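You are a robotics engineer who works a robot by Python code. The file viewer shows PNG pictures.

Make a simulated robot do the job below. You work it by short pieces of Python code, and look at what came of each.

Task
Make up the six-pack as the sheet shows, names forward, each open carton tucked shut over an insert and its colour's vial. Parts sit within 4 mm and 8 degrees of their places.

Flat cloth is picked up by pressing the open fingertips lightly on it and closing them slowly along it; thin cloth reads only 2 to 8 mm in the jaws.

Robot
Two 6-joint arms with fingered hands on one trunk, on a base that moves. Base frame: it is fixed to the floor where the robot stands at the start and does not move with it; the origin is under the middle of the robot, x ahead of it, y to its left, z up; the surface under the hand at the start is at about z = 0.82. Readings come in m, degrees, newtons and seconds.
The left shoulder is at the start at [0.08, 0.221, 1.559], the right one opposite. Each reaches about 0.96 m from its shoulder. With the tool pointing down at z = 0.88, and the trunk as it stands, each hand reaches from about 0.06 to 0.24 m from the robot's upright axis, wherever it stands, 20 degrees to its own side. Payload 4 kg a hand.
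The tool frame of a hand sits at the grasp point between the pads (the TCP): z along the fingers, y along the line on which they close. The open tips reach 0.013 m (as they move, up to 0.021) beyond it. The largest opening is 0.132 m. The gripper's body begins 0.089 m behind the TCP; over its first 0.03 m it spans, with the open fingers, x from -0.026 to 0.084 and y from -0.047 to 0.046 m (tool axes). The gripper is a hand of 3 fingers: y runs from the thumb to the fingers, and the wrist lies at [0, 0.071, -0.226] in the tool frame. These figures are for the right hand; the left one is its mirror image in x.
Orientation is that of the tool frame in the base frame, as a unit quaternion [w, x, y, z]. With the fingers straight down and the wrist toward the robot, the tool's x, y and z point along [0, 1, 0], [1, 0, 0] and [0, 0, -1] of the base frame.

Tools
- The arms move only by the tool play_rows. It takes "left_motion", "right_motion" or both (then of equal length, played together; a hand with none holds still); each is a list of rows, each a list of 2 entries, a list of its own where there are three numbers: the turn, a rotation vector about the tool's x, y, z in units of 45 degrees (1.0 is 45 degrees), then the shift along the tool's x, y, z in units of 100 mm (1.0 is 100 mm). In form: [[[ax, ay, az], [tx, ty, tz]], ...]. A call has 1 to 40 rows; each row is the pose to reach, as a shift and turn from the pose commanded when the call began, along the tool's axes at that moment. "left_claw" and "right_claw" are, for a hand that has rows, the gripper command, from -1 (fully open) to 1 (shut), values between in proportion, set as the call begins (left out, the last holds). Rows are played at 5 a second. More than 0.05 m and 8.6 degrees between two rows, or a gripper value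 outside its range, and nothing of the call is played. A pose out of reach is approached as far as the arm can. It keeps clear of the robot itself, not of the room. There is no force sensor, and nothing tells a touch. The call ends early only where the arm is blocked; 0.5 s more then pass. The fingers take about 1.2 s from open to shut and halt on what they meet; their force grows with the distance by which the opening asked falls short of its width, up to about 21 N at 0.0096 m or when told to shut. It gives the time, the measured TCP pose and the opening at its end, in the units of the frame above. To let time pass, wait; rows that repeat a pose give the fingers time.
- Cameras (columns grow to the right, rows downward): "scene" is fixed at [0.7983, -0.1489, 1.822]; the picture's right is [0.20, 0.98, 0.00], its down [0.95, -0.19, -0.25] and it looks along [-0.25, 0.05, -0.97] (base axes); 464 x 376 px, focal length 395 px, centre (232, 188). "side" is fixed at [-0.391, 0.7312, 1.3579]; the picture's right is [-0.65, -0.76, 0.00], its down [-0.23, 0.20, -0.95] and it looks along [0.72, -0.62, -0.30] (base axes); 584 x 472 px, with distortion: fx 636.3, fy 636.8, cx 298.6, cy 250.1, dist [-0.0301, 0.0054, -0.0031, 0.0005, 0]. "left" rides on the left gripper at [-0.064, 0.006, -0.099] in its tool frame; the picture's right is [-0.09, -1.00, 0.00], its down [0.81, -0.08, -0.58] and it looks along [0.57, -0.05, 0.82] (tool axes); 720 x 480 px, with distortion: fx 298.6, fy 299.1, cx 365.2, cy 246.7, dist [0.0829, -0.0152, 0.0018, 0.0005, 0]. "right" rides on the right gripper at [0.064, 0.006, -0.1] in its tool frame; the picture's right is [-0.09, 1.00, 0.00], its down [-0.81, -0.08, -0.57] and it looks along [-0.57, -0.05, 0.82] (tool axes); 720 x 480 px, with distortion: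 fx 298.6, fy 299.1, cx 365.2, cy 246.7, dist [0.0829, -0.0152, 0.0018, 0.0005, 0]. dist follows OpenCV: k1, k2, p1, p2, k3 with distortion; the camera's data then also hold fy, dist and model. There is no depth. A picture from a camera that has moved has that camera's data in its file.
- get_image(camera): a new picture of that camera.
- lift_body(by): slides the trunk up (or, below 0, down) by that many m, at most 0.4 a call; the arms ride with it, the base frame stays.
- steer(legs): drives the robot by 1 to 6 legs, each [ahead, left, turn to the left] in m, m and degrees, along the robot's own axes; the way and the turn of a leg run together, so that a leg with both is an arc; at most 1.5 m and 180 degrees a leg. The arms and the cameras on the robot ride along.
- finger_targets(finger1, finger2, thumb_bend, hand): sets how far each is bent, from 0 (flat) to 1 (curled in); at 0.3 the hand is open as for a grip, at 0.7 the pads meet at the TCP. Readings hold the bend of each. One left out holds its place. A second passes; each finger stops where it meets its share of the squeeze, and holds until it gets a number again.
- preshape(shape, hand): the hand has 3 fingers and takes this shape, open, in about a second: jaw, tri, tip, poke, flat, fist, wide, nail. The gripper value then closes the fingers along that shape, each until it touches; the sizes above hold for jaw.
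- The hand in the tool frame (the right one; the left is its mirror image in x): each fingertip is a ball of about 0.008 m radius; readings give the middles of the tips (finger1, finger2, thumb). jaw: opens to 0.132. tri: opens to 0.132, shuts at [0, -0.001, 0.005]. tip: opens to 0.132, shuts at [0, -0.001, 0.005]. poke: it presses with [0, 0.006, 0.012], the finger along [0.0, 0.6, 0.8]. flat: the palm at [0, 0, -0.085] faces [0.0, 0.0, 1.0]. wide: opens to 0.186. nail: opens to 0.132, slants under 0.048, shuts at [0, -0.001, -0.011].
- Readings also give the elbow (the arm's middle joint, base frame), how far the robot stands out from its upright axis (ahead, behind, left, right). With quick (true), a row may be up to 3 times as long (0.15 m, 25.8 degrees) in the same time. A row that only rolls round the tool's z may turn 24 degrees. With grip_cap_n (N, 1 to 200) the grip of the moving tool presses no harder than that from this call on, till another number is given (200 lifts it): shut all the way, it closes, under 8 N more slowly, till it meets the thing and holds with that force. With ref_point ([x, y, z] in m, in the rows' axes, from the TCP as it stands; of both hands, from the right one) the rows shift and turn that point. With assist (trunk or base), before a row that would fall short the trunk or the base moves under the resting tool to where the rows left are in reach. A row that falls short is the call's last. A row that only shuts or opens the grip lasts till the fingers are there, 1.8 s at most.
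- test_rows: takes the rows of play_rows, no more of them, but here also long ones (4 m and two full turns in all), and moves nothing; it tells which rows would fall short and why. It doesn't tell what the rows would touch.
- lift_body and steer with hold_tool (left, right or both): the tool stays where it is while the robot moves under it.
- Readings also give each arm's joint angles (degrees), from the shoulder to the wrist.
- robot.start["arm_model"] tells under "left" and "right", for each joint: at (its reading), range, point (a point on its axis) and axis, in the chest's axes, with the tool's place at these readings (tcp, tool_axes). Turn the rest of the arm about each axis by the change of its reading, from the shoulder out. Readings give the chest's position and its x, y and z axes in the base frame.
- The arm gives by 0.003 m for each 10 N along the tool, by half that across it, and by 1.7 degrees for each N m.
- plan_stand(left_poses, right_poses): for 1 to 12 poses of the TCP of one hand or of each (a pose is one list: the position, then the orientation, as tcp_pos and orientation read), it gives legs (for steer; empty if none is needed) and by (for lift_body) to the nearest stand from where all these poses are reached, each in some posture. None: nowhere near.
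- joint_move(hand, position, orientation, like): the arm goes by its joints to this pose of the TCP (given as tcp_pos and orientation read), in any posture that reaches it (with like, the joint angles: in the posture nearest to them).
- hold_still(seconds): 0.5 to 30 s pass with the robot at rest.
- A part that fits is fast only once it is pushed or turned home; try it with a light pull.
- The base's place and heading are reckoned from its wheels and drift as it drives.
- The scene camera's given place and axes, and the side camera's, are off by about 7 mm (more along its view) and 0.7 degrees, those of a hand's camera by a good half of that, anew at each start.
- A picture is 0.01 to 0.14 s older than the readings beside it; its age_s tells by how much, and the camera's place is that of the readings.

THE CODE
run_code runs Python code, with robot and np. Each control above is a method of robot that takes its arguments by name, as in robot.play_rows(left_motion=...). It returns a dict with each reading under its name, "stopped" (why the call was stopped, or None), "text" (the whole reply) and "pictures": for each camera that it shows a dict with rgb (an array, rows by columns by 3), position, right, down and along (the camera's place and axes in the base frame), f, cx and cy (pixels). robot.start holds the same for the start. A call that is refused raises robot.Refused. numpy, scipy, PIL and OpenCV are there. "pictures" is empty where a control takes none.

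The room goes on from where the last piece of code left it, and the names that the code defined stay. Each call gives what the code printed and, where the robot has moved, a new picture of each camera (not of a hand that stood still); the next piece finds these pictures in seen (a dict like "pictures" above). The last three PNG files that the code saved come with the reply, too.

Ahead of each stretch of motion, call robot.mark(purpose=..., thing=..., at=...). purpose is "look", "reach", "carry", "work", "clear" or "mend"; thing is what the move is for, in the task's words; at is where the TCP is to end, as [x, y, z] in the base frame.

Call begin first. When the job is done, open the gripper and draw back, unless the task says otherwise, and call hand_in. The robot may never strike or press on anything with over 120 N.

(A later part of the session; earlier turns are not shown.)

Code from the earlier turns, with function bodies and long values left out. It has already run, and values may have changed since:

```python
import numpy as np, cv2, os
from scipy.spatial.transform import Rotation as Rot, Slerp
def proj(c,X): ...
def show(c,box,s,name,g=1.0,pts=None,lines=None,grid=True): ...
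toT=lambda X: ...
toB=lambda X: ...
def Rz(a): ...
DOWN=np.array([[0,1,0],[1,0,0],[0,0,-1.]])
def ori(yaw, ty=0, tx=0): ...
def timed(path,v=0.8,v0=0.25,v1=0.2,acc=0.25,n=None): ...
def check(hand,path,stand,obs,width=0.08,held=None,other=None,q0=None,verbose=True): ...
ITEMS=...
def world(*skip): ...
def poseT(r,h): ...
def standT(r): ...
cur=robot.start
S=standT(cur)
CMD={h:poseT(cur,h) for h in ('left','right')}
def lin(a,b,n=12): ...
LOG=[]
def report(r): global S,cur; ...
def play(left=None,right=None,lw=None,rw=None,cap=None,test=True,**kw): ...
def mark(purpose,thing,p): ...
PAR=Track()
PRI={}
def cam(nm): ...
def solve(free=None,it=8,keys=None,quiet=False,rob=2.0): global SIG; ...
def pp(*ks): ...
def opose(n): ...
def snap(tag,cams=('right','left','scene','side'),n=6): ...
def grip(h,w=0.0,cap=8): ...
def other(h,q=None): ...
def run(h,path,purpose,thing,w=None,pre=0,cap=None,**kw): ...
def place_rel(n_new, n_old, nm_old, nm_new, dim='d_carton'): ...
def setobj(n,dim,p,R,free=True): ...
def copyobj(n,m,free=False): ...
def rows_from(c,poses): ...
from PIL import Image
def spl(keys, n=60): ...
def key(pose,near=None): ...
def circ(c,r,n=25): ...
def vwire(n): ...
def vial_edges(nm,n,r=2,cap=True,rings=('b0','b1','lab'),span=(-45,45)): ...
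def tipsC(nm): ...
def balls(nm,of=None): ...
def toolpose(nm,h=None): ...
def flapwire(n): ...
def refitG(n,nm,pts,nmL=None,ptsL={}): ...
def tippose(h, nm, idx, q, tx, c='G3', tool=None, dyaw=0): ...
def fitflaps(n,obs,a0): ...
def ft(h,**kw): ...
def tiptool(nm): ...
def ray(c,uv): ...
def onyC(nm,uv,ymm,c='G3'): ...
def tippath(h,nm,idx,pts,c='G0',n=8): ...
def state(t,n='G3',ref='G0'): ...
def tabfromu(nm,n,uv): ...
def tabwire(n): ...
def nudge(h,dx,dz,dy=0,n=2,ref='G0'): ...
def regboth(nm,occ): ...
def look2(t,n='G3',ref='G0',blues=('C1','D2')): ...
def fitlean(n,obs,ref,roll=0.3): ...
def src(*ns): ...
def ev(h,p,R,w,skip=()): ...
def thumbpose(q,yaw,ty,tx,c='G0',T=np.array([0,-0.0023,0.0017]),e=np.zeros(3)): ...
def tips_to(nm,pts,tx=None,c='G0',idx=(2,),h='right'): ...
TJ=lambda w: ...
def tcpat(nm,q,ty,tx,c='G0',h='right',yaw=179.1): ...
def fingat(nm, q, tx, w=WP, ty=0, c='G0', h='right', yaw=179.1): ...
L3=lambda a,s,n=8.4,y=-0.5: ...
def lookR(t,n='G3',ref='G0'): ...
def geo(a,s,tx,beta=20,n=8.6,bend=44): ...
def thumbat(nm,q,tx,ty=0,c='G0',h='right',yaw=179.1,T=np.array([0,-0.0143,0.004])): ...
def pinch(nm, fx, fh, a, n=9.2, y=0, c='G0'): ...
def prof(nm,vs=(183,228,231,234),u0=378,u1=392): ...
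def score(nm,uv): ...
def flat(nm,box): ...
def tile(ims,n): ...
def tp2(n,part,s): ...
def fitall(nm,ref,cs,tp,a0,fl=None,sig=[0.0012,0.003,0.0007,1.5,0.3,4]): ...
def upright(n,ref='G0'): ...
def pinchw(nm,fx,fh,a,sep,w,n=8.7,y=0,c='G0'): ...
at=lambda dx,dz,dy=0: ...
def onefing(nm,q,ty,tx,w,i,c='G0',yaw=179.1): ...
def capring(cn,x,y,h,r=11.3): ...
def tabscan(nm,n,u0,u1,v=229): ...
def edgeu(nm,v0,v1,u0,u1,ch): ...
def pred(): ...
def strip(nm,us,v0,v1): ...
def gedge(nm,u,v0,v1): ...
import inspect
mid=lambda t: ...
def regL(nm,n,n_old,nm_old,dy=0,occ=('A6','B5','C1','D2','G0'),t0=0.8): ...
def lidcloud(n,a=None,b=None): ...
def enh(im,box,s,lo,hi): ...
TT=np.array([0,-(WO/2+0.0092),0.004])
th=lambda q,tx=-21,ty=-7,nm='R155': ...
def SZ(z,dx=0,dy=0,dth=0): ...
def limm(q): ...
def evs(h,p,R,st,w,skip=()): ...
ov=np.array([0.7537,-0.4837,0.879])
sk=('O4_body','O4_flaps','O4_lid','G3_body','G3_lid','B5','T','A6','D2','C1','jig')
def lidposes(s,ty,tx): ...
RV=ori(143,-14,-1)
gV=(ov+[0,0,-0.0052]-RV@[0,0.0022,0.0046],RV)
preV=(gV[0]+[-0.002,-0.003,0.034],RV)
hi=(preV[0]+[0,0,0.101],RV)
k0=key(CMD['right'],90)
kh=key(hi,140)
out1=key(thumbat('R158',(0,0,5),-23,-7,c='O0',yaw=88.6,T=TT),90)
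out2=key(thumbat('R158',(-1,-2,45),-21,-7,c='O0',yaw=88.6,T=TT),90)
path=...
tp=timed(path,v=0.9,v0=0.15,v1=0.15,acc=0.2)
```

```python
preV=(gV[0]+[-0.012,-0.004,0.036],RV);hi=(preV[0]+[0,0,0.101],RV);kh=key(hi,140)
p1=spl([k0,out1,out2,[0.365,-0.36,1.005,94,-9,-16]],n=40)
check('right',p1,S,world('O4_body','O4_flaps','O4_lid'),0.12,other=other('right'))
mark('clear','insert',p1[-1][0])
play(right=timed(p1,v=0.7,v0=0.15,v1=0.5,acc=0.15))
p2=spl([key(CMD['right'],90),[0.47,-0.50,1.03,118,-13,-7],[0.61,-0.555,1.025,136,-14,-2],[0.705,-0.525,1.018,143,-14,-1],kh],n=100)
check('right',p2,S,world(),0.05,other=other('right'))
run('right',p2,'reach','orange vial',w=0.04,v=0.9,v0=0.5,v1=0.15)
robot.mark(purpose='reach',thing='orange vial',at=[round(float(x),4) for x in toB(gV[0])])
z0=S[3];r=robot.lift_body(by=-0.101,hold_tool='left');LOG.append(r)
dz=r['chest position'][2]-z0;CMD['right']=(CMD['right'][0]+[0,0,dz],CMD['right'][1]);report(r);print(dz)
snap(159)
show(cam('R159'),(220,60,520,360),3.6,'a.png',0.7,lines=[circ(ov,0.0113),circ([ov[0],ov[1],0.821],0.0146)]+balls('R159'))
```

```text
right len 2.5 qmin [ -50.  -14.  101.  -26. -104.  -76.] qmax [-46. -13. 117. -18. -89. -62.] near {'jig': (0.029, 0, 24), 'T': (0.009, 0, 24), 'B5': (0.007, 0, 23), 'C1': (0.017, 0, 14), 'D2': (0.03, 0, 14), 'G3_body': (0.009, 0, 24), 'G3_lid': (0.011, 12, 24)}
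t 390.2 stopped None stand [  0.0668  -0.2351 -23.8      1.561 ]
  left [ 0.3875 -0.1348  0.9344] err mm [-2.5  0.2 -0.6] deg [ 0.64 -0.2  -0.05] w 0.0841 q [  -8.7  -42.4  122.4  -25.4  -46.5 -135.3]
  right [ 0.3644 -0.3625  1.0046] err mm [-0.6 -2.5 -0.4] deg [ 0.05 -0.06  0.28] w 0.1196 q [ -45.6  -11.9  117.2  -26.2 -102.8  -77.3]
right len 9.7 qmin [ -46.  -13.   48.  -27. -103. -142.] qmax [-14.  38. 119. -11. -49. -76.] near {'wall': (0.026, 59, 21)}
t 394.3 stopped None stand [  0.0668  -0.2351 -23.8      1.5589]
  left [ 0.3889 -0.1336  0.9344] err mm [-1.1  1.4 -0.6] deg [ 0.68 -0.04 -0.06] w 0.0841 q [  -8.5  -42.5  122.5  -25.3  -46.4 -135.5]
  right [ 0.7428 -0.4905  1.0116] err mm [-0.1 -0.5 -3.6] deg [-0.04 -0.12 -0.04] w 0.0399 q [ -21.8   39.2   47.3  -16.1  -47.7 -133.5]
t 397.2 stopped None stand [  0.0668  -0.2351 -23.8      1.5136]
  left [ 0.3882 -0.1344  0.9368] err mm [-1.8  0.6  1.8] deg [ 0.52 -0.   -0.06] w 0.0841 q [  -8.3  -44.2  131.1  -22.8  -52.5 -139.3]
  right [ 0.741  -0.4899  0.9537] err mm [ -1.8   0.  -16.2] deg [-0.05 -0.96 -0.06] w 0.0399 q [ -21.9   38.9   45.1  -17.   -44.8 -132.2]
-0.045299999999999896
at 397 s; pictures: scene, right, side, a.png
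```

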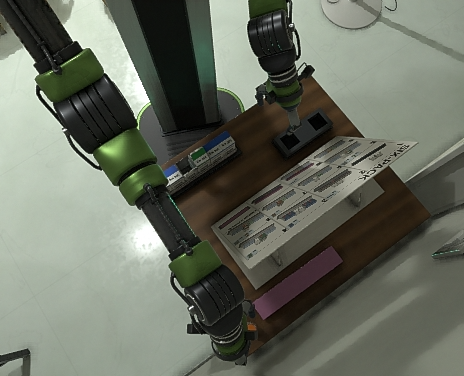

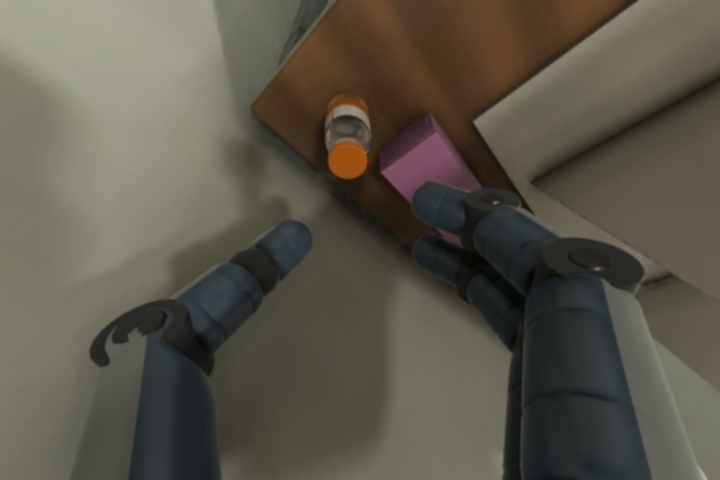

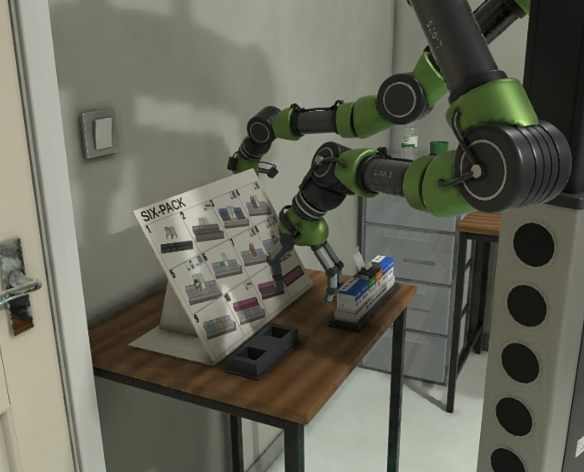

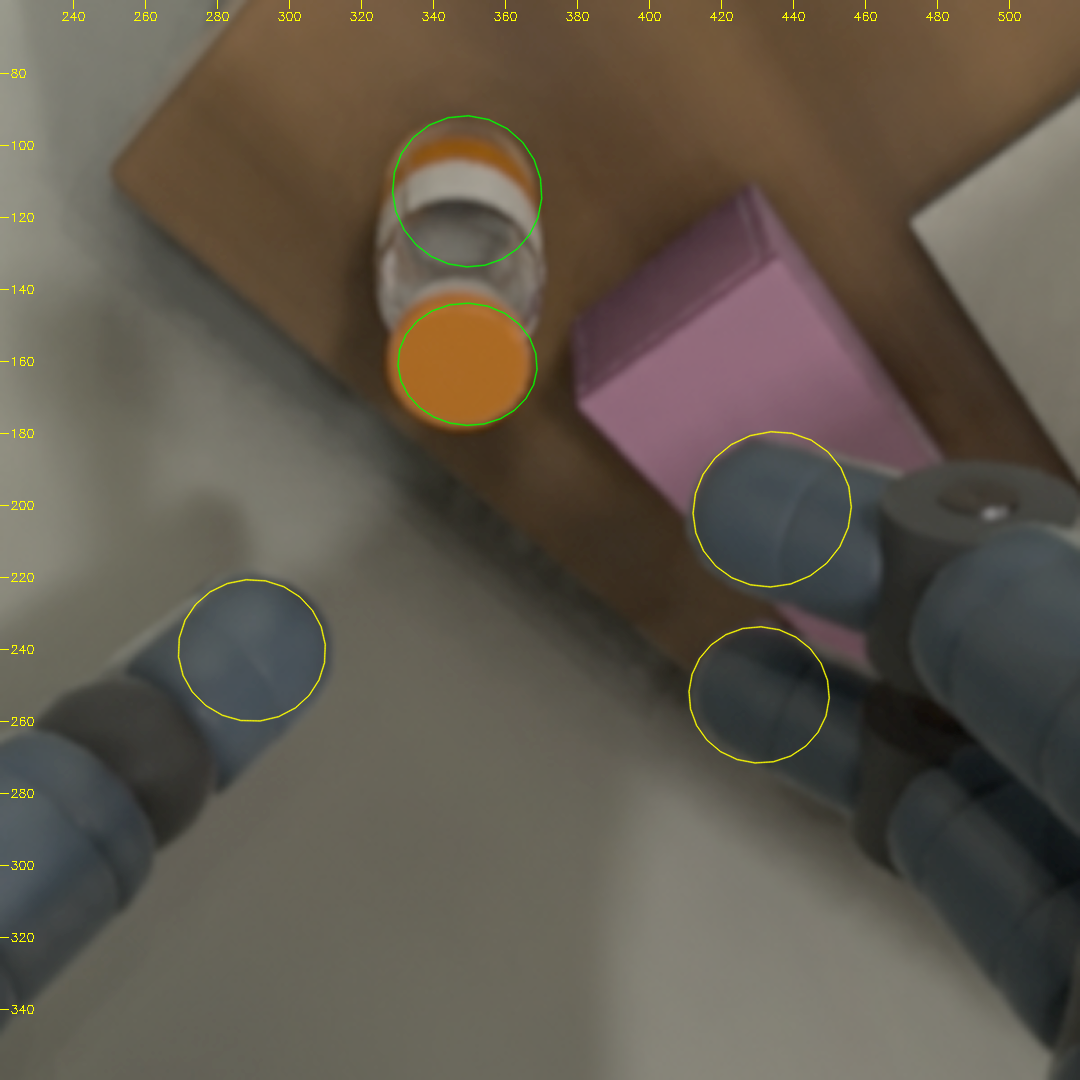

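```python
print(LOG[-1]['text'])
print(robot.test_rows(right_motion=[[[0,0,0],[0,0,0]]],left_motion=[[[0,0,0],[0,0,0]]])['text'])
import re
for i in range(1,275):
    pass
print([ (i,l['time'],l['chest position'][2]) for i,l in enumerate(LOG) if i>0 and abs(l['chest position'][2]-LOG[i-1]['chest position'][2])>0.01])
```

```text
time: 397.2
left_tcp_pos: [0.4094, 0.0344, 0.9368]
left_orientation: [0.012, 0.833, -0.553, 0.018]
left_width: 0.0841
left_shape: jaw
left_bend: [0.44, 0.45, 0.45]
left_fingertips: [[-0.0118, 0.0502, 0.005], [0.0114, 0.0505, 0.0045], [0.0, -0.0513, 0.004]]
left_joint angles: [-8.3, -44.2, 0.0, 131.1, -22.8, -52.5, -139.3]
left_elbow: [0.0037, 0.0627, 1.219]
right_tcp_pos: [0.876, -0.1477, 0.9537]
right_orientation: [0.098, -0.618, 0.776, 0.08]
right_width: 0.0399
right_shape: jaw
right_bend: [0.58, 0.58, 0.58]
right_fingertips: [[0.0113, 0.0283, 0.0054], [-0.0125, 0.0279, 0.0041], [-0.0001, -0.0294, 0.0039]]
right_joint angles: [-21.9, 38.9, 0.0, 45.1, -17.0, -44.8, -132.2]
right_elbow: [0.4806, -0.3143, 1.2424]
right hand out of reach, approached as far as the arm can: row 1
trunk travel left (down, up): [-0.766, 0.074]
robot x, y, heading: [0.1563, -0.1879, 0.1]
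stands out: [0.787, 0.29, 0.313, 0.313]
chest position: [0.1577, -0.1884, 1.5136]
chest axes: [[1.0, -0.0025, -0.0016], [0.0025, 1.0, -0.0007], [0.0016, 0.0007, 1.0]]
every row is in reach
left fingertips at the last pose, as now bent (base frame): [[0.36, 0.025, 0.93], [0.369, 0.003, 0.931], [0.457, 0.054, 0.932]]
right fingertips at the last pose, as now bent (base frame): [[0.846, -0.151, 0.945], [0.851, -0.129, 0.951], [0.904, -0.153, 0.949]]
[(163, 397.2, 1.5136)]
at 397 s; pictures: scene, side
```

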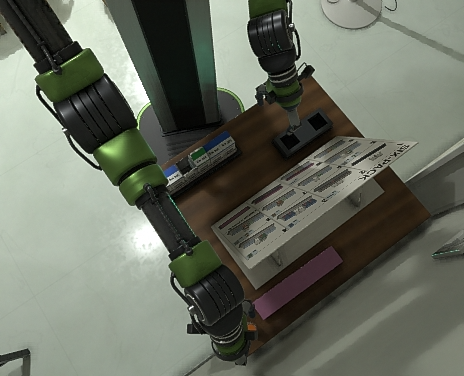

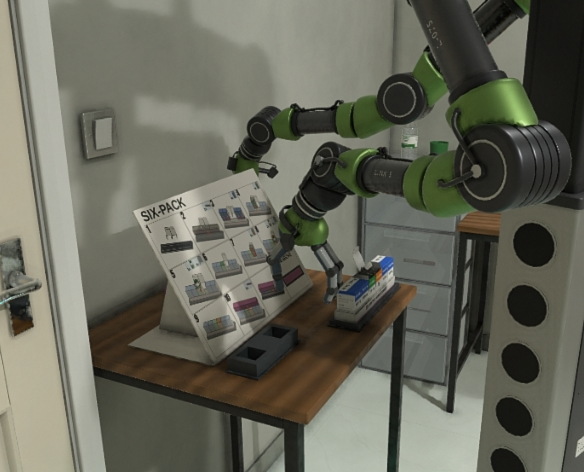

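```python
def cmdpose(h):
    # commanded TCP pose, from the fingertips that test_rows reports
    def tips(row):
        t=robot.test_rows(**{h+'_motion':row})['text'];m=re.search(h+r' fingertips at the last pose.*?: (\[\[.*?\]\])',t)
        return None if m is None else np.array([toT(x) for x in eval(m.group(1))])
    T=np.array(cur[h+'_fingertips']);A=[];B=[]
    for sh in ((0,0,0),(0.9,0,0),(-0.9,0,0),(0,0.9,0),(0,-0.9,0),(0,0,-0.9),(0.5,0.5,-1.2),(-0.5,0.7,-1.2),(0.3,-0.4,-0.7),(0,1.5,-1.5),(1.2,1.2,-0.3)):
        X=tips([[[0,0,0],list(sh)]])
        if X is not None: A+=list(T+np.array(sh)*0.1);B+=list(X)
    A=np.array(A);B=np.array(B);R=Rot.align_vectors(B-B.mean(0),A-A.mean(0))[0].as_matrix();p=B.mean(0)-R@A.mean(0)
    print(h,len(A),'rest',np.abs(A@R.T+p-B).max().round(4),np.round(key((p,R),150),4),'mine',np.round(key(CMD[h],150),4))
    return p,R
cl,cr=cmdpose('left'),cmdpose('right')
print(np.round(key(poseT(cur,'right'),150),4))
```

```text
left 33 rest 0.001 [  0.3889  -0.1353   0.9357 179.0402   2.5077   0.1256] mine [  0.39   -0.135   0.935 179.      3.     -0.   ]
right 33 rest 0.0011 [  0.7406  -0.4899   0.9529 143.222  -14.4333  -0.1676] mine [  0.7429  -0.49     0.9699 143.     -14.      -1.    ]
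[  0.741   -0.4899   0.9537 143.1442 -14.5337  -0.1794]
at 397 s; pictures: scene, side
```

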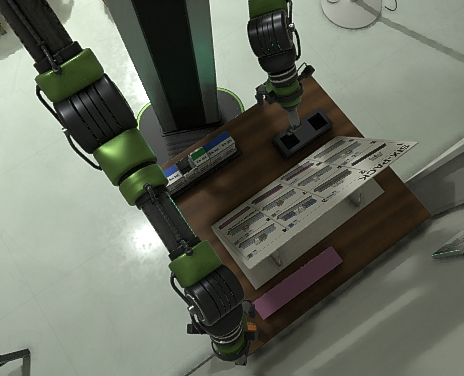

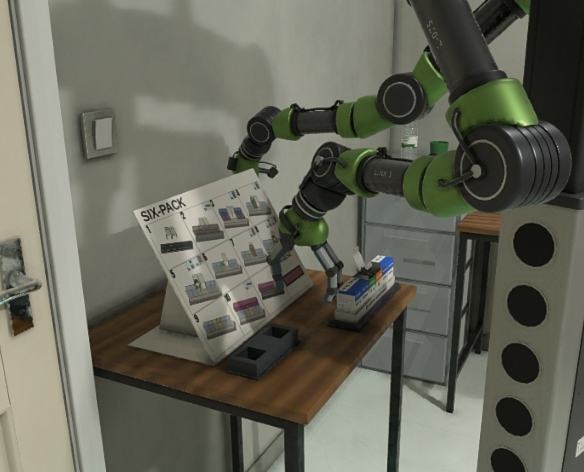

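```python
CMD['left'],CMD['right']=cl,cr
r=robot.lift_body(by=-0.055,hold_tool='both');LOG.append(r);report(r);print([l for l in r['text'].split('\n') if ':' not in l or 'reach' in l or 'short' in l])
cl,cr=cmdpose('left'),cmdpose('right')
snap(160,('right',))
show(cam('R160'),(280,70,420,210),7,'a.png',0.7,lines=[circ(ov,0.0113),circ([ov[0],ov[1],0.821],0.0146)])
```

```text
t 398.6 stopped None stand [  0.0668  -0.2351 -23.8      1.4609]
  left [ 0.3903 -0.135   0.9371] err mm [1.4 0.3 1.4] deg [ 0.03  0.13 -0.1 ] w 0.0841 q [  -8.5  -45.1  140.3  -20.8  -60.4 -142.9]
  right [ 0.742  -0.4899  0.954 ] err mm [ 1.4 -0.   1.1] deg [ 0.09 -0.05 -0.07] w 0.0399 q [ -21.9   37.3   57.1  -14.6  -54.8 -135.9]
[]
left 33 rest 0.001 [  0.3889  -0.1353   0.9357 179.0402   2.5077   0.1256] mine [  0.3889  -0.1353   0.9357 179.0402   2.5077   0.1256]
right 33 rest 0.0011 [  0.7406  -0.4899   0.9529 143.222  -14.4333  -0.1676] mine [  0.7406  -0.4899   0.9529 143.222  -14.4333  -0.1676]
at 399 s; pictures: scene, side, a.png
```

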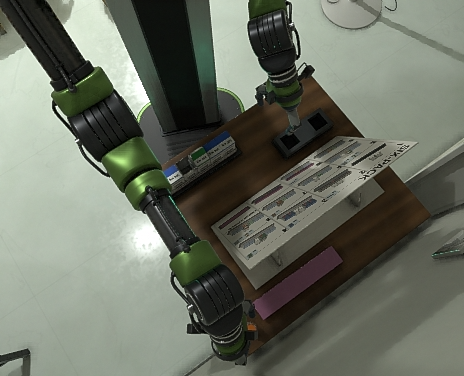

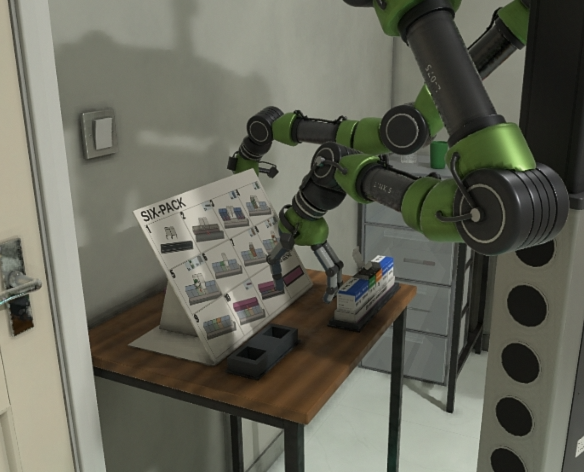

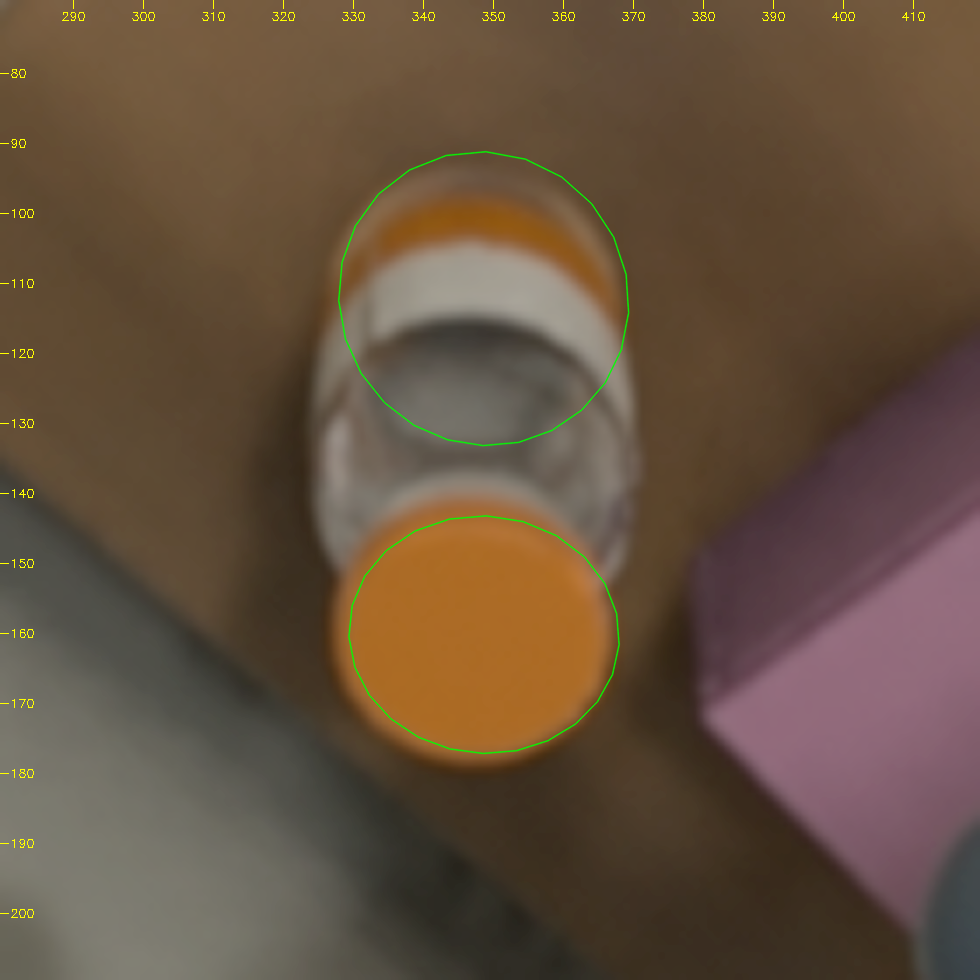

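```python
setobj('VO','d_vial',np.array([ov[0],ov[1],0.821]),np.eye(3),True);PRI['o_VO'][1][:]=[0.004,0.004,0.002,1e-8,0.3,0.3]
for rr_ in (4,2):
    vial_edges('R160','VO',rr_);solve(free=['o_VO'],quiet=rr_>3)
pp('o_VO');print(PAR['vb'])
pv=opose('VO')[0]+[0,0,0.0584]
gV=(pv+[0,0,-0.0052]-RV@[0,0.0022,0.0046],RV);print(gV[0],evs('right',*gV,S,0.04,('ov',)))
pt,Rt=toolpose('R160');g=(gV[0]-(pt-CMD['right'][0])+[0,0,0.003],RV);print(pt-CMD['right'][0])
k0=key(CMD['right'],140);k1=key(g,140)
path=spl([k0,[k1[0]-0.003,k1[1]-0.001,0.918]+k1[3:],[k1[0],k1[1],0.897]+k1[3:],k1],40)
tp=timed(path,v=0.35,v0=0.2,v1=0.08,acc=0.1);print(len(tp))
show(cam('R160'),(280,70,420,210),7,'b.png',0.7,lines=vwire('VO'))
mark('reach','orange vial',gV[0]);play(right=tp,rw=0.038)
snap(161,('right','side'))
show(cam('R161'),(270,130,450,310),6,'a.png',0.7,lines=vwire('VO')+balls('R161'))
```

```text
cost 7 blocks 5 bad []
o_VO [ 0.7551 -0.4836 -0.0005 -0.     -0.0159  0.0191] +- [0.0003 0.0003 0.0008 0.     0.2354 0.2443]
[0.0077 0.0174 0.0302 0.0541]
[ 0.7563 -0.4859  0.878 ] (np.float64(0.013832251371811112), {'sheet': (0.018, 25), 'wall': (0.014, 21), 'lid': (0.021, 19)}, array([ -22.,   47.,   27.,  -21.,  -36., -127.]))
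[-0.0002 -0.      0.001 ]
7
t 400.6 stopped None stand [  0.0668  -0.2351 -23.8      1.4577]
  left [ 0.3895 -0.1352  0.9363] err mm [0.6 0.1 0.6] deg [-0.06  0.07  0.06] w 0.0841 q [  -8.6  -45.1  140.6  -20.9  -60.7 -142.9]
  right [ 0.7559 -0.4847  0.8784] err mm [-0.5  1.1 -1.6] deg [ 0.2  -0.05 -0.11] w 0.0382 q [ -22.3   47.6   25.8  -20.7  -35.6 -126.8]
at 401 s; pictures: scene, right, side, b.png, a.png
```

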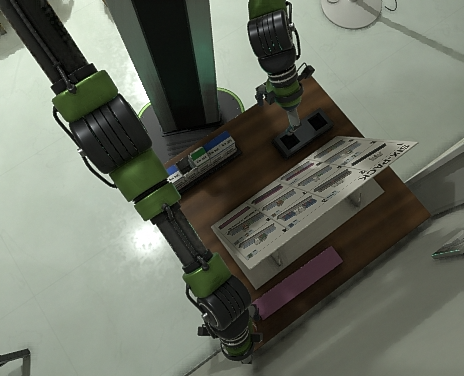

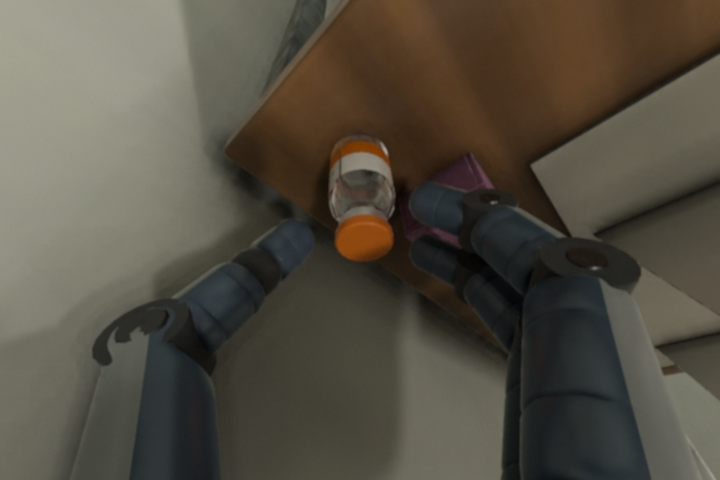

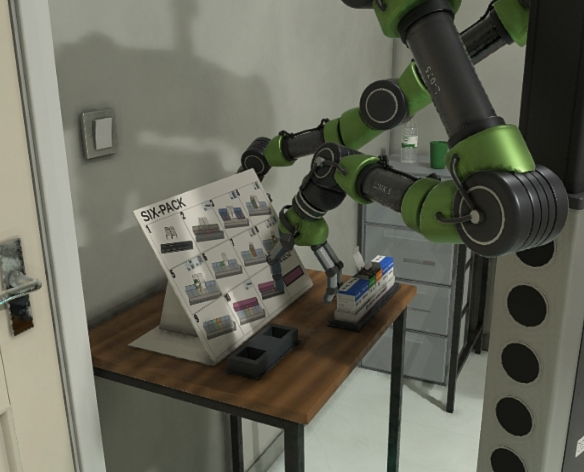

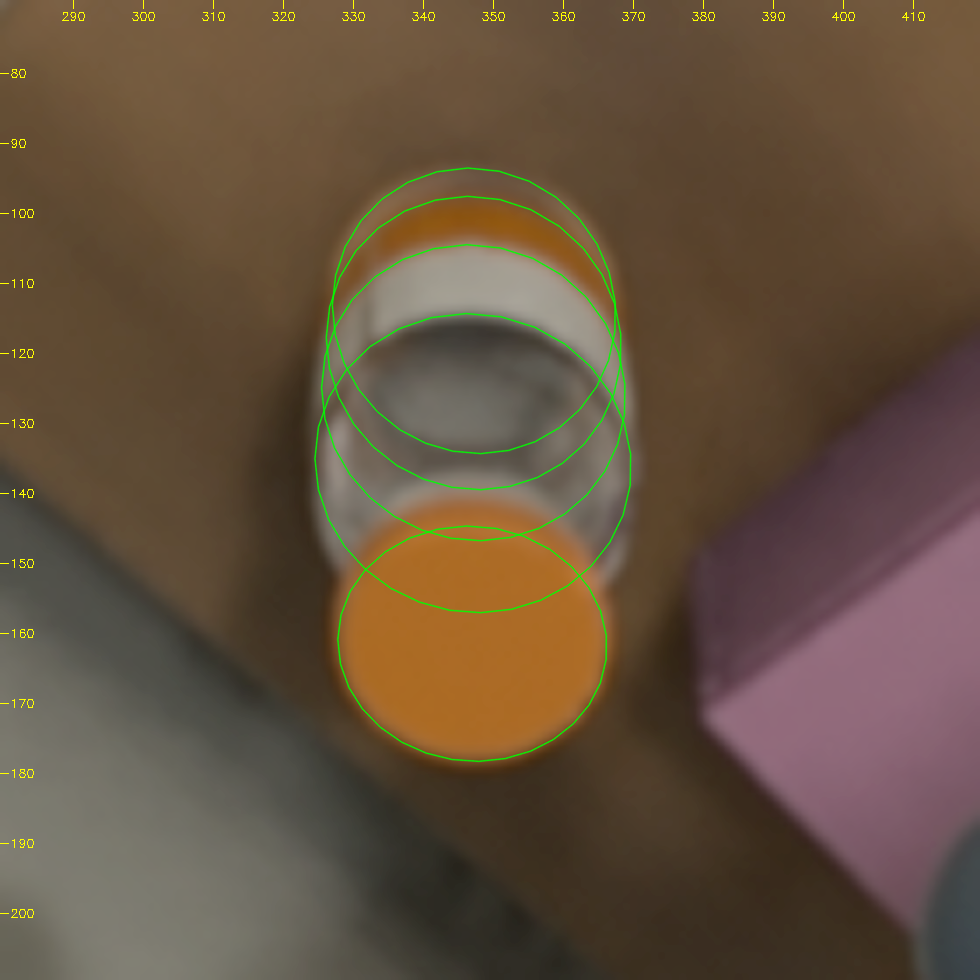

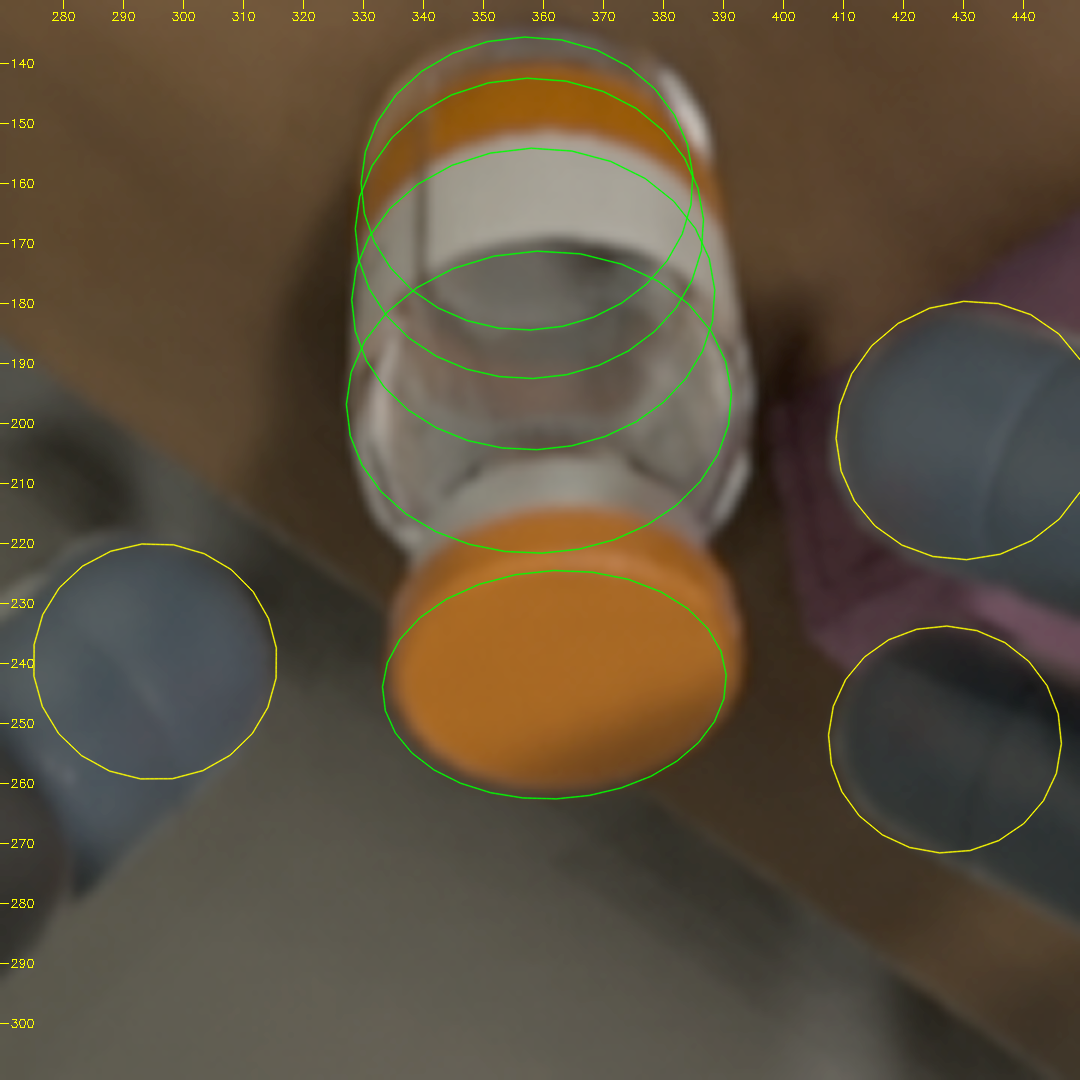

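```python
copyobj('V161','VO',True);PRI['o_V161'][1][:]=[0.003,0.003,0.002,1e-8,0.3,0.3]
for rr_ in (4,2):
    vial_edges('R161','V161',rr_);solve(free=['o_V161'],quiet=rr_>3)
pp('o_V161');pv=opose('V161')[0]+[0,0,0.0584]
Rh=Rz(143)@DOWN
print('tips rel cap top (hand-aligned x,y, down)',((tipsC('R161')-pv)@Rh*1000).round(1))
show(cam('R161'),(270,130,450,310),6,'a.png',0.7,lines=vwire('V161'))
Image.fromarray(enh(cam('SD161')['rgb'].astype(float),(225,110,305,190),11,0,220)).save('b.png')
```

```text
cost 7 blocks 5 bad []
o_V161 [ 0.7537 -0.4839 -0.0005 -0.      0.1191  0.0483] +- [0.0002 0.0002 0.0003 0.     0.2112 0.2271]
tips rel cap top (hand-aligned x,y, down) [[ 10.9  26.4   8. ]
 [-12.4  25.6   2.3]
 [ -0.5 -27.8   5.6]]
at 401 s; pictures: a.png, b.png
```

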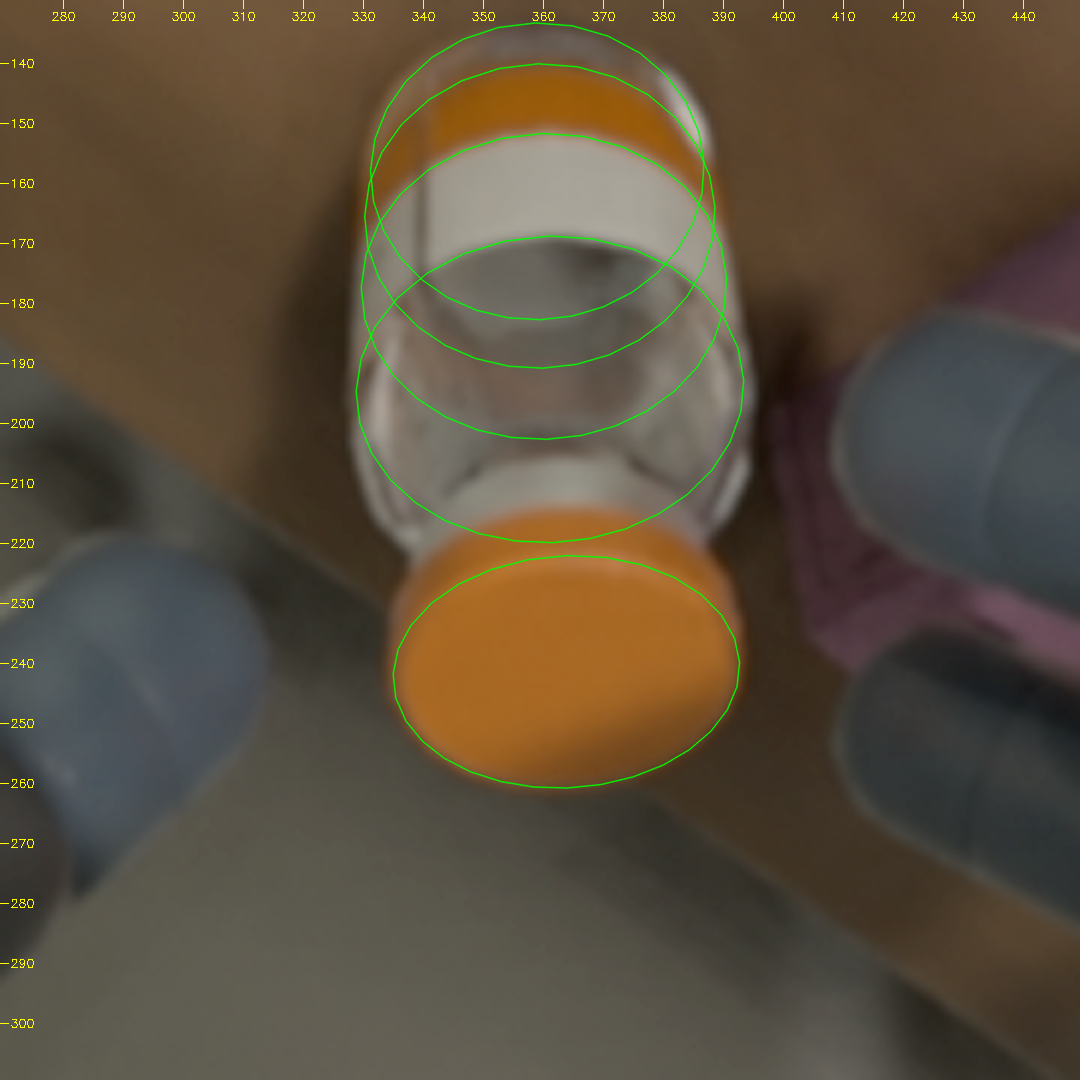

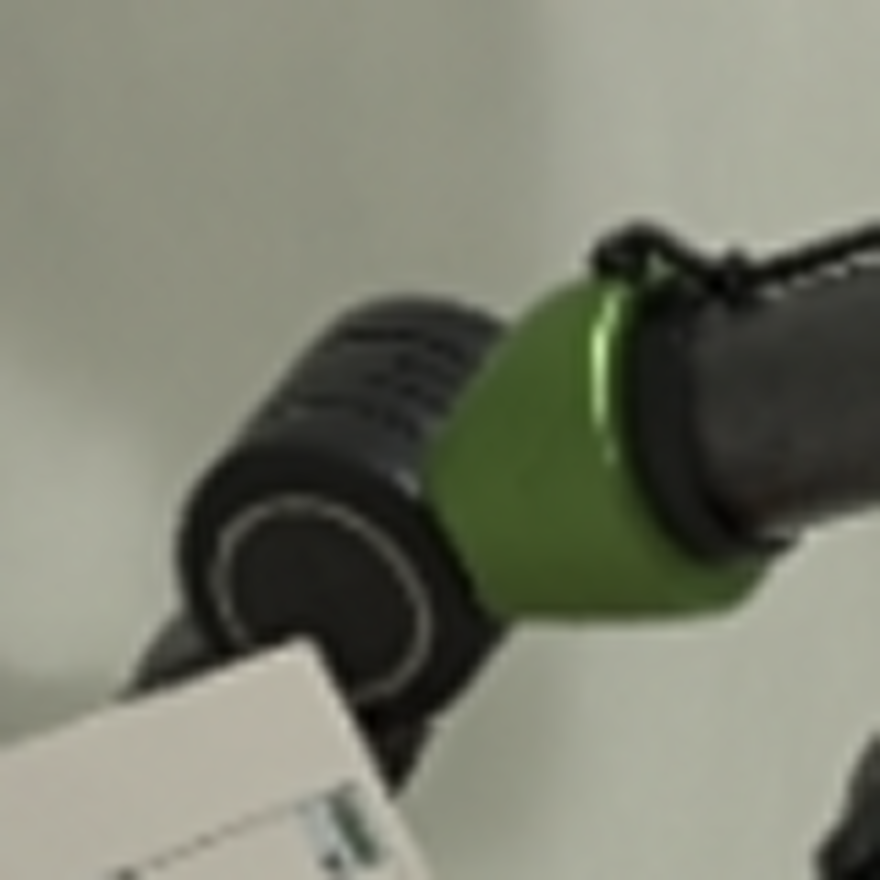

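```python
grip('right',0,6)
snap(162,('right',))
print(cur['right_fingertips'])
copyobj('V162','V161',True);PRI['o_V162'][1][:]=[0.003,0.003,0.0005,1e-8,5,5]
show(cam('R162'),(270,110,450,290),6,'a.png',0.7,lines=vwire('V161')+balls('R162'))
```

```text
t 402.2 stopped None stand [  0.0668  -0.2351 -23.8      1.4577]
  left [ 0.3896 -0.1352  0.9362] err mm [0.7 0.1 0.5] deg [-0.06  0.07  0.06] w 0.0841 q [  -8.6  -45.1  140.6  -20.9  -60.7 -142.9]
  right [ 0.7561 -0.4846  0.8785] err mm [-0.3  1.3 -1.5] deg [ 0.2  -0.05 -0.11] w 0.014 q [ -22.3   47.6   25.8  -20.8  -35.6 -126.8]
[[0.0125, 0.0161, 0.0047], [-0.0119, 0.0122, 0.0053], [-0.0001, -0.0169, 0.0037]]
at 402 s; pictures: scene, right, side, a.png
```

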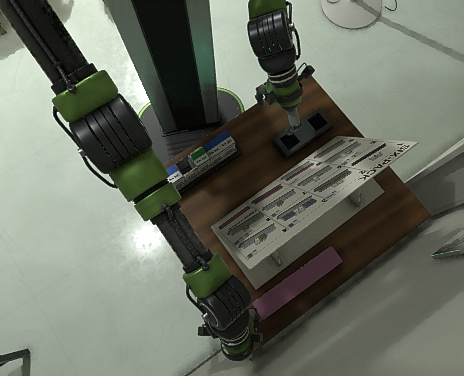

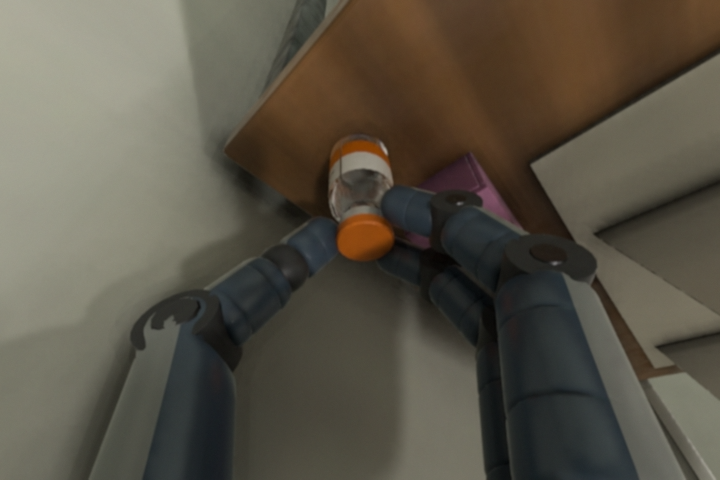

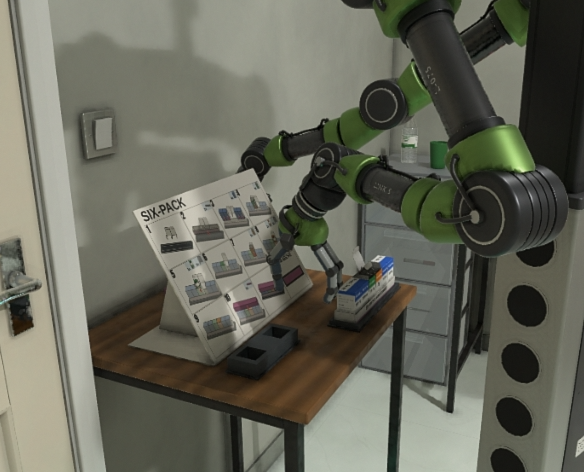

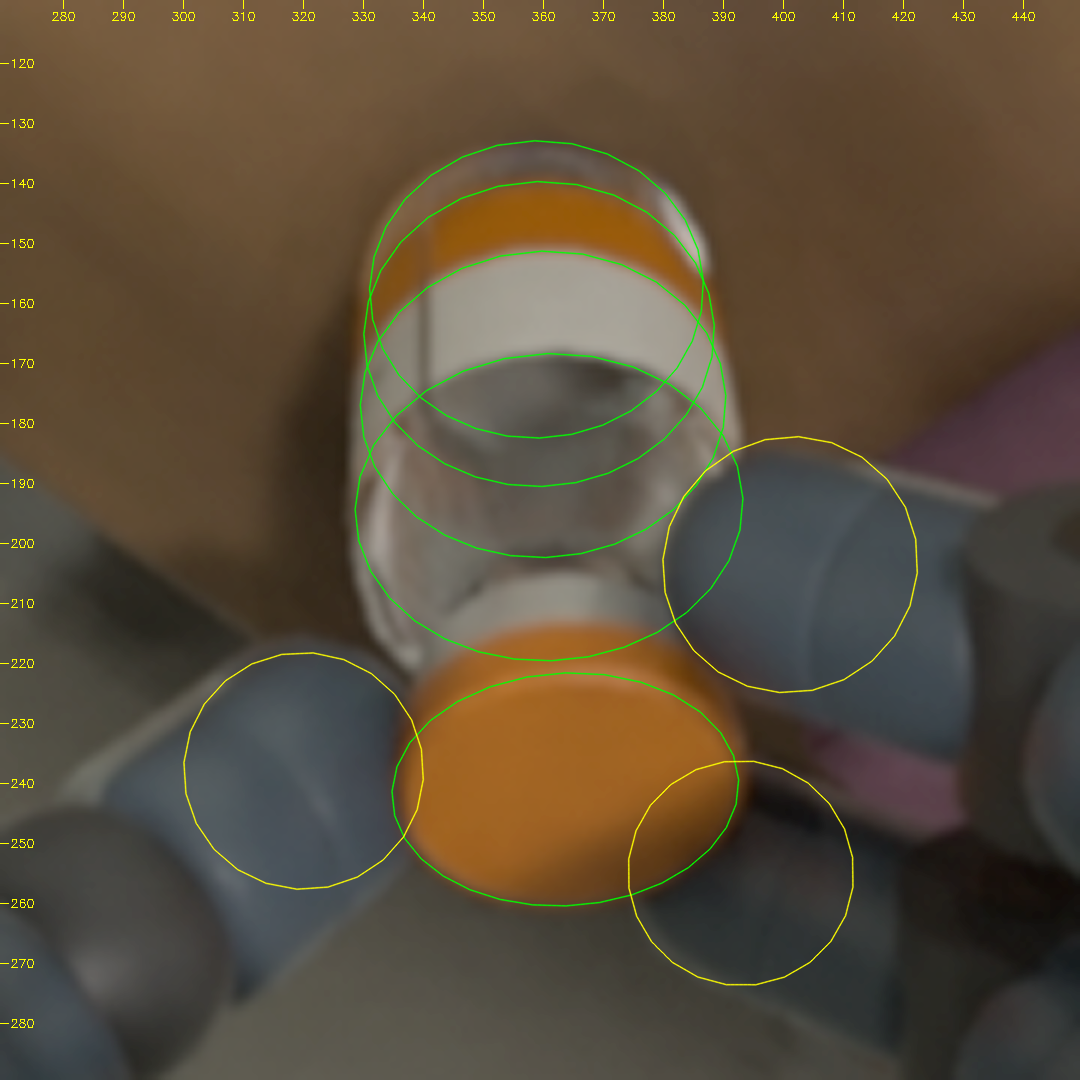

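```python
for rr_ in (3,1.5):
    vial_edges('R162','V162',rr_,span=(-45,30));solve(free=['o_V162'],quiet=rr_>2)
pp('o_V162')
ITEMS.pop('ov',None)
g=(CMD['right'][0]+[-0.003,-0.001,0.016],CMD['right'][1])
mark('carry','orange vial',[0.351,-0.387,0.92])
play(right=timed(lin(CMD['right'],g),v=0.15,v0=0.06,v1=0.15,acc=0.1))
snap(163,('right',));print(cur['right_fingertips'])
place_rel('V163','V162','R162','R163','d_vial')
show(cam('R163'),(270,110,450,290),6,'a.png',0.7,lines=vwire('V163'))
```

```text
cost 3 blocks 5 bad []
o_V162 [ 0.7537 -0.4839 -0.0005  0.      0.0944 -0.3209] +- [0.0002 0.0003 0.0003 0.     0.321  0.3529]
t 403.4 stopped None stand [  0.0668  -0.2351 -23.8      1.4577]
  left [ 0.3896 -0.1352  0.9362] err mm [0.7 0.1 0.5] deg [-0.06  0.07  0.06] w 0.0841 q [  -8.6  -45.1  140.6  -20.9  -60.7 -142.9]
  right [ 0.7518 -0.4868  0.8958] err mm [-1.6  0.  -0.2] deg [ 0.2  -0.05 -0.11] w 0.0133 q [ -22.1   43.4   36.8  -17.8  -42.  -130.6]
[[0.0125, 0.0161, 0.0047], [-0.0119, 0.0122, 0.0053], [0.0, -0.0155, 0.0047]]
at 403 s; pictures: scene, right, side, a.png
```

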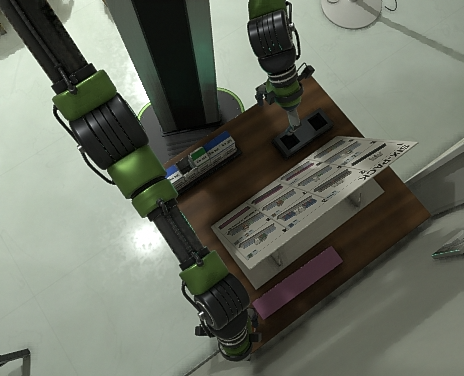

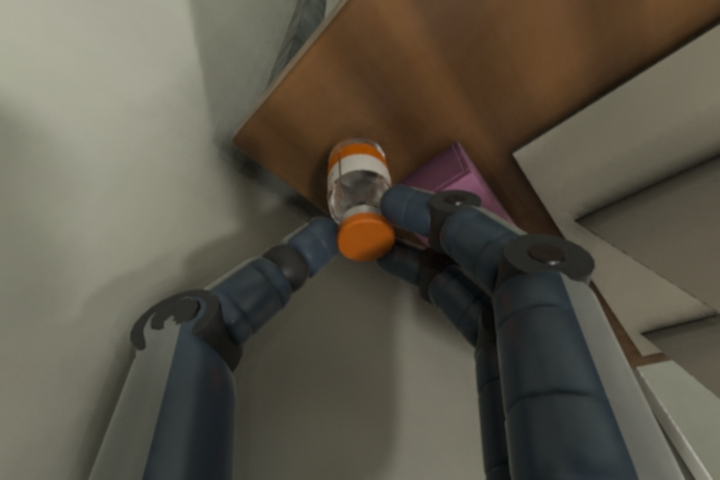

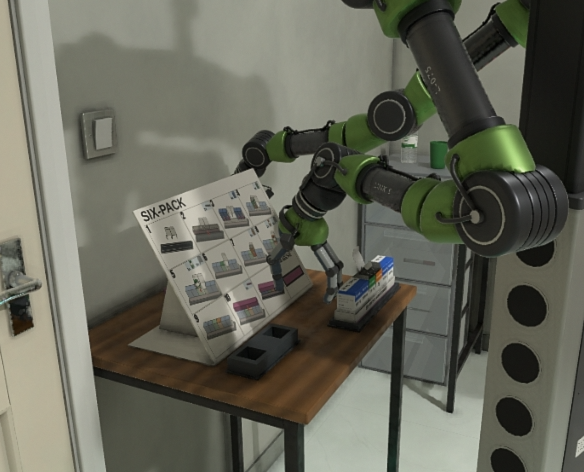

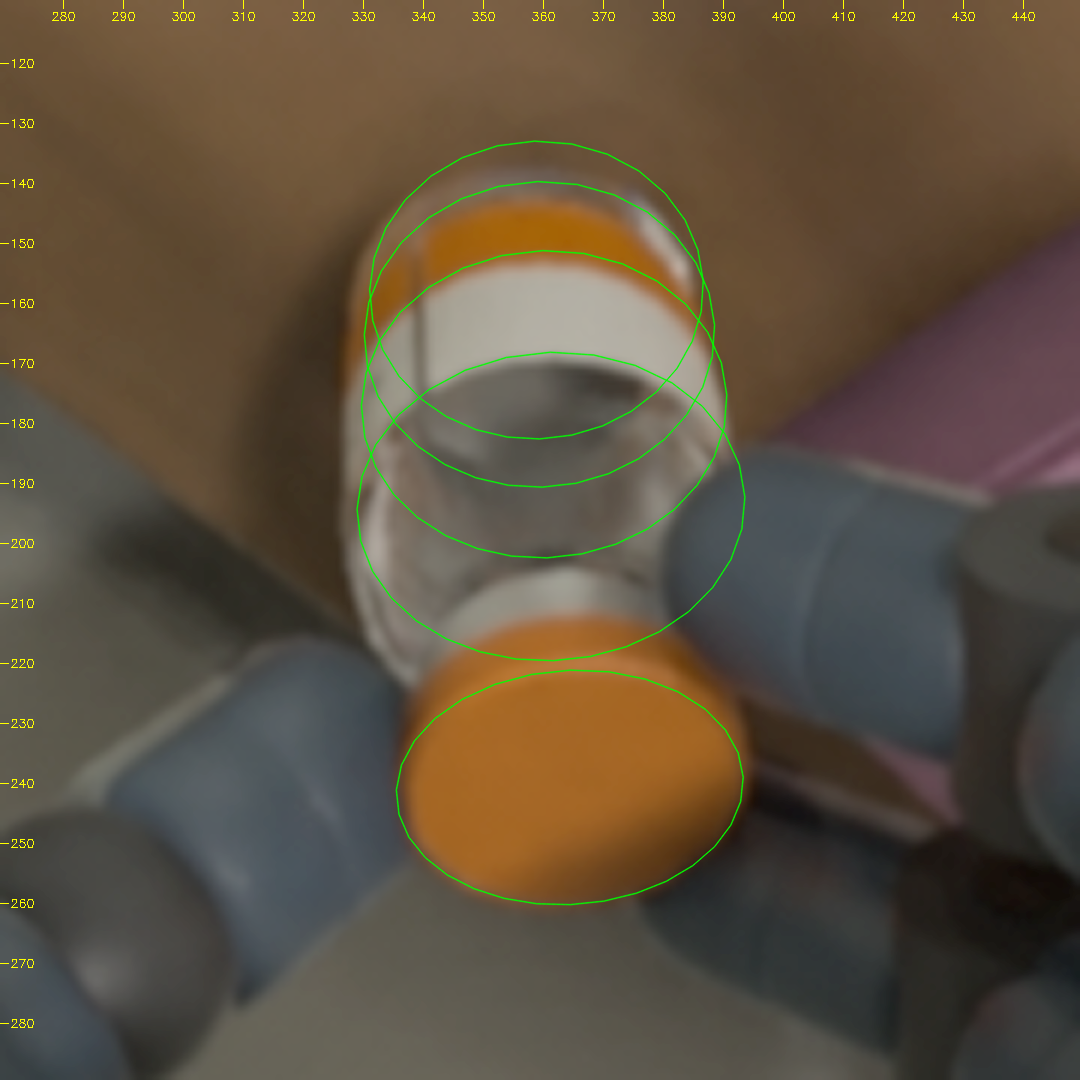

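```python
def fitvial(nm,n,n_old,nm_old,span=(-45,30),rs=(5,2.5,1.5)):
    place_rel(n,n_old,nm_old,nm,'d_vial');PRI['o_'+n][1][:]=[0.006,0.006,0.002,1e-8,6,6]
    for rr_ in rs:
        vial_edges(nm,n,rr_,span=span);solve(free=['o_'+n],keys=lambda k:k[0]==nm and isinstance(k[1],tuple) and k[1][0]==n,quiet=True)
    pt,Rt=toolpose(nm);p,R=opose(n);print(n,'foot in tool',((p-pt)@Rt*1000).round(1),'top',((p+R@[0,0,0.0584]-pt)@Rt*1000).round(1),'tilt',PAR['o_'+n][4:].round(2))
fitvial('R162','V162b','V162','R162');fitvial('R163','V163','V162','R162')
r=robot.hold_still(seconds=1.0);LOG.append(r);report(r)
snap(164,('right',));fitvial('R164','V164','V163','R163');print(cur['right_fingertips'])
show(cam('R164'),(270,110,450,290),6,'a.png',0.7,lines=vwire('V164'))
```

```text
V162b foot in tool [13.4 -0.8 56. ] top [-0.3  1.1 -0.7] tilt [ 0.1  -0.31]
V163 foot in tool [11.3 -2.2 56.7] top [-0.2  1.3 -0.5] tilt [ 0.98 -2.98]
t 404.4 stopped None stand [  0.0668  -0.2351 -23.8      1.4577]
  left [ 0.3896 -0.1352  0.9362] err mm [0.7 0.1 0.5] deg [-0.06  0.07  0.06] w 0.0841 q [  -8.6  -45.1  140.6  -20.9  -60.7 -142.9]
  right [ 0.752  -0.4869  0.895 ] err mm [-1.4 -0.1 -1. ] deg [ 0.2  -0.05 -0.11] w 0.0136 q [ -22.1   43.3   37.2  -17.7  -42.2 -130.8]
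V164 foot in tool [ 9.9 -2.1 56.8] top [ 0.   1.2 -0.7] tilt [ 2.4  -3.61]
[[0.0117, 0.0152, 0.0053], [-0.0119, 0.0122, 0.0053], [0.0, -0.0155, 0.0047]]
at 404 s; pictures: scene, side, a.png
```

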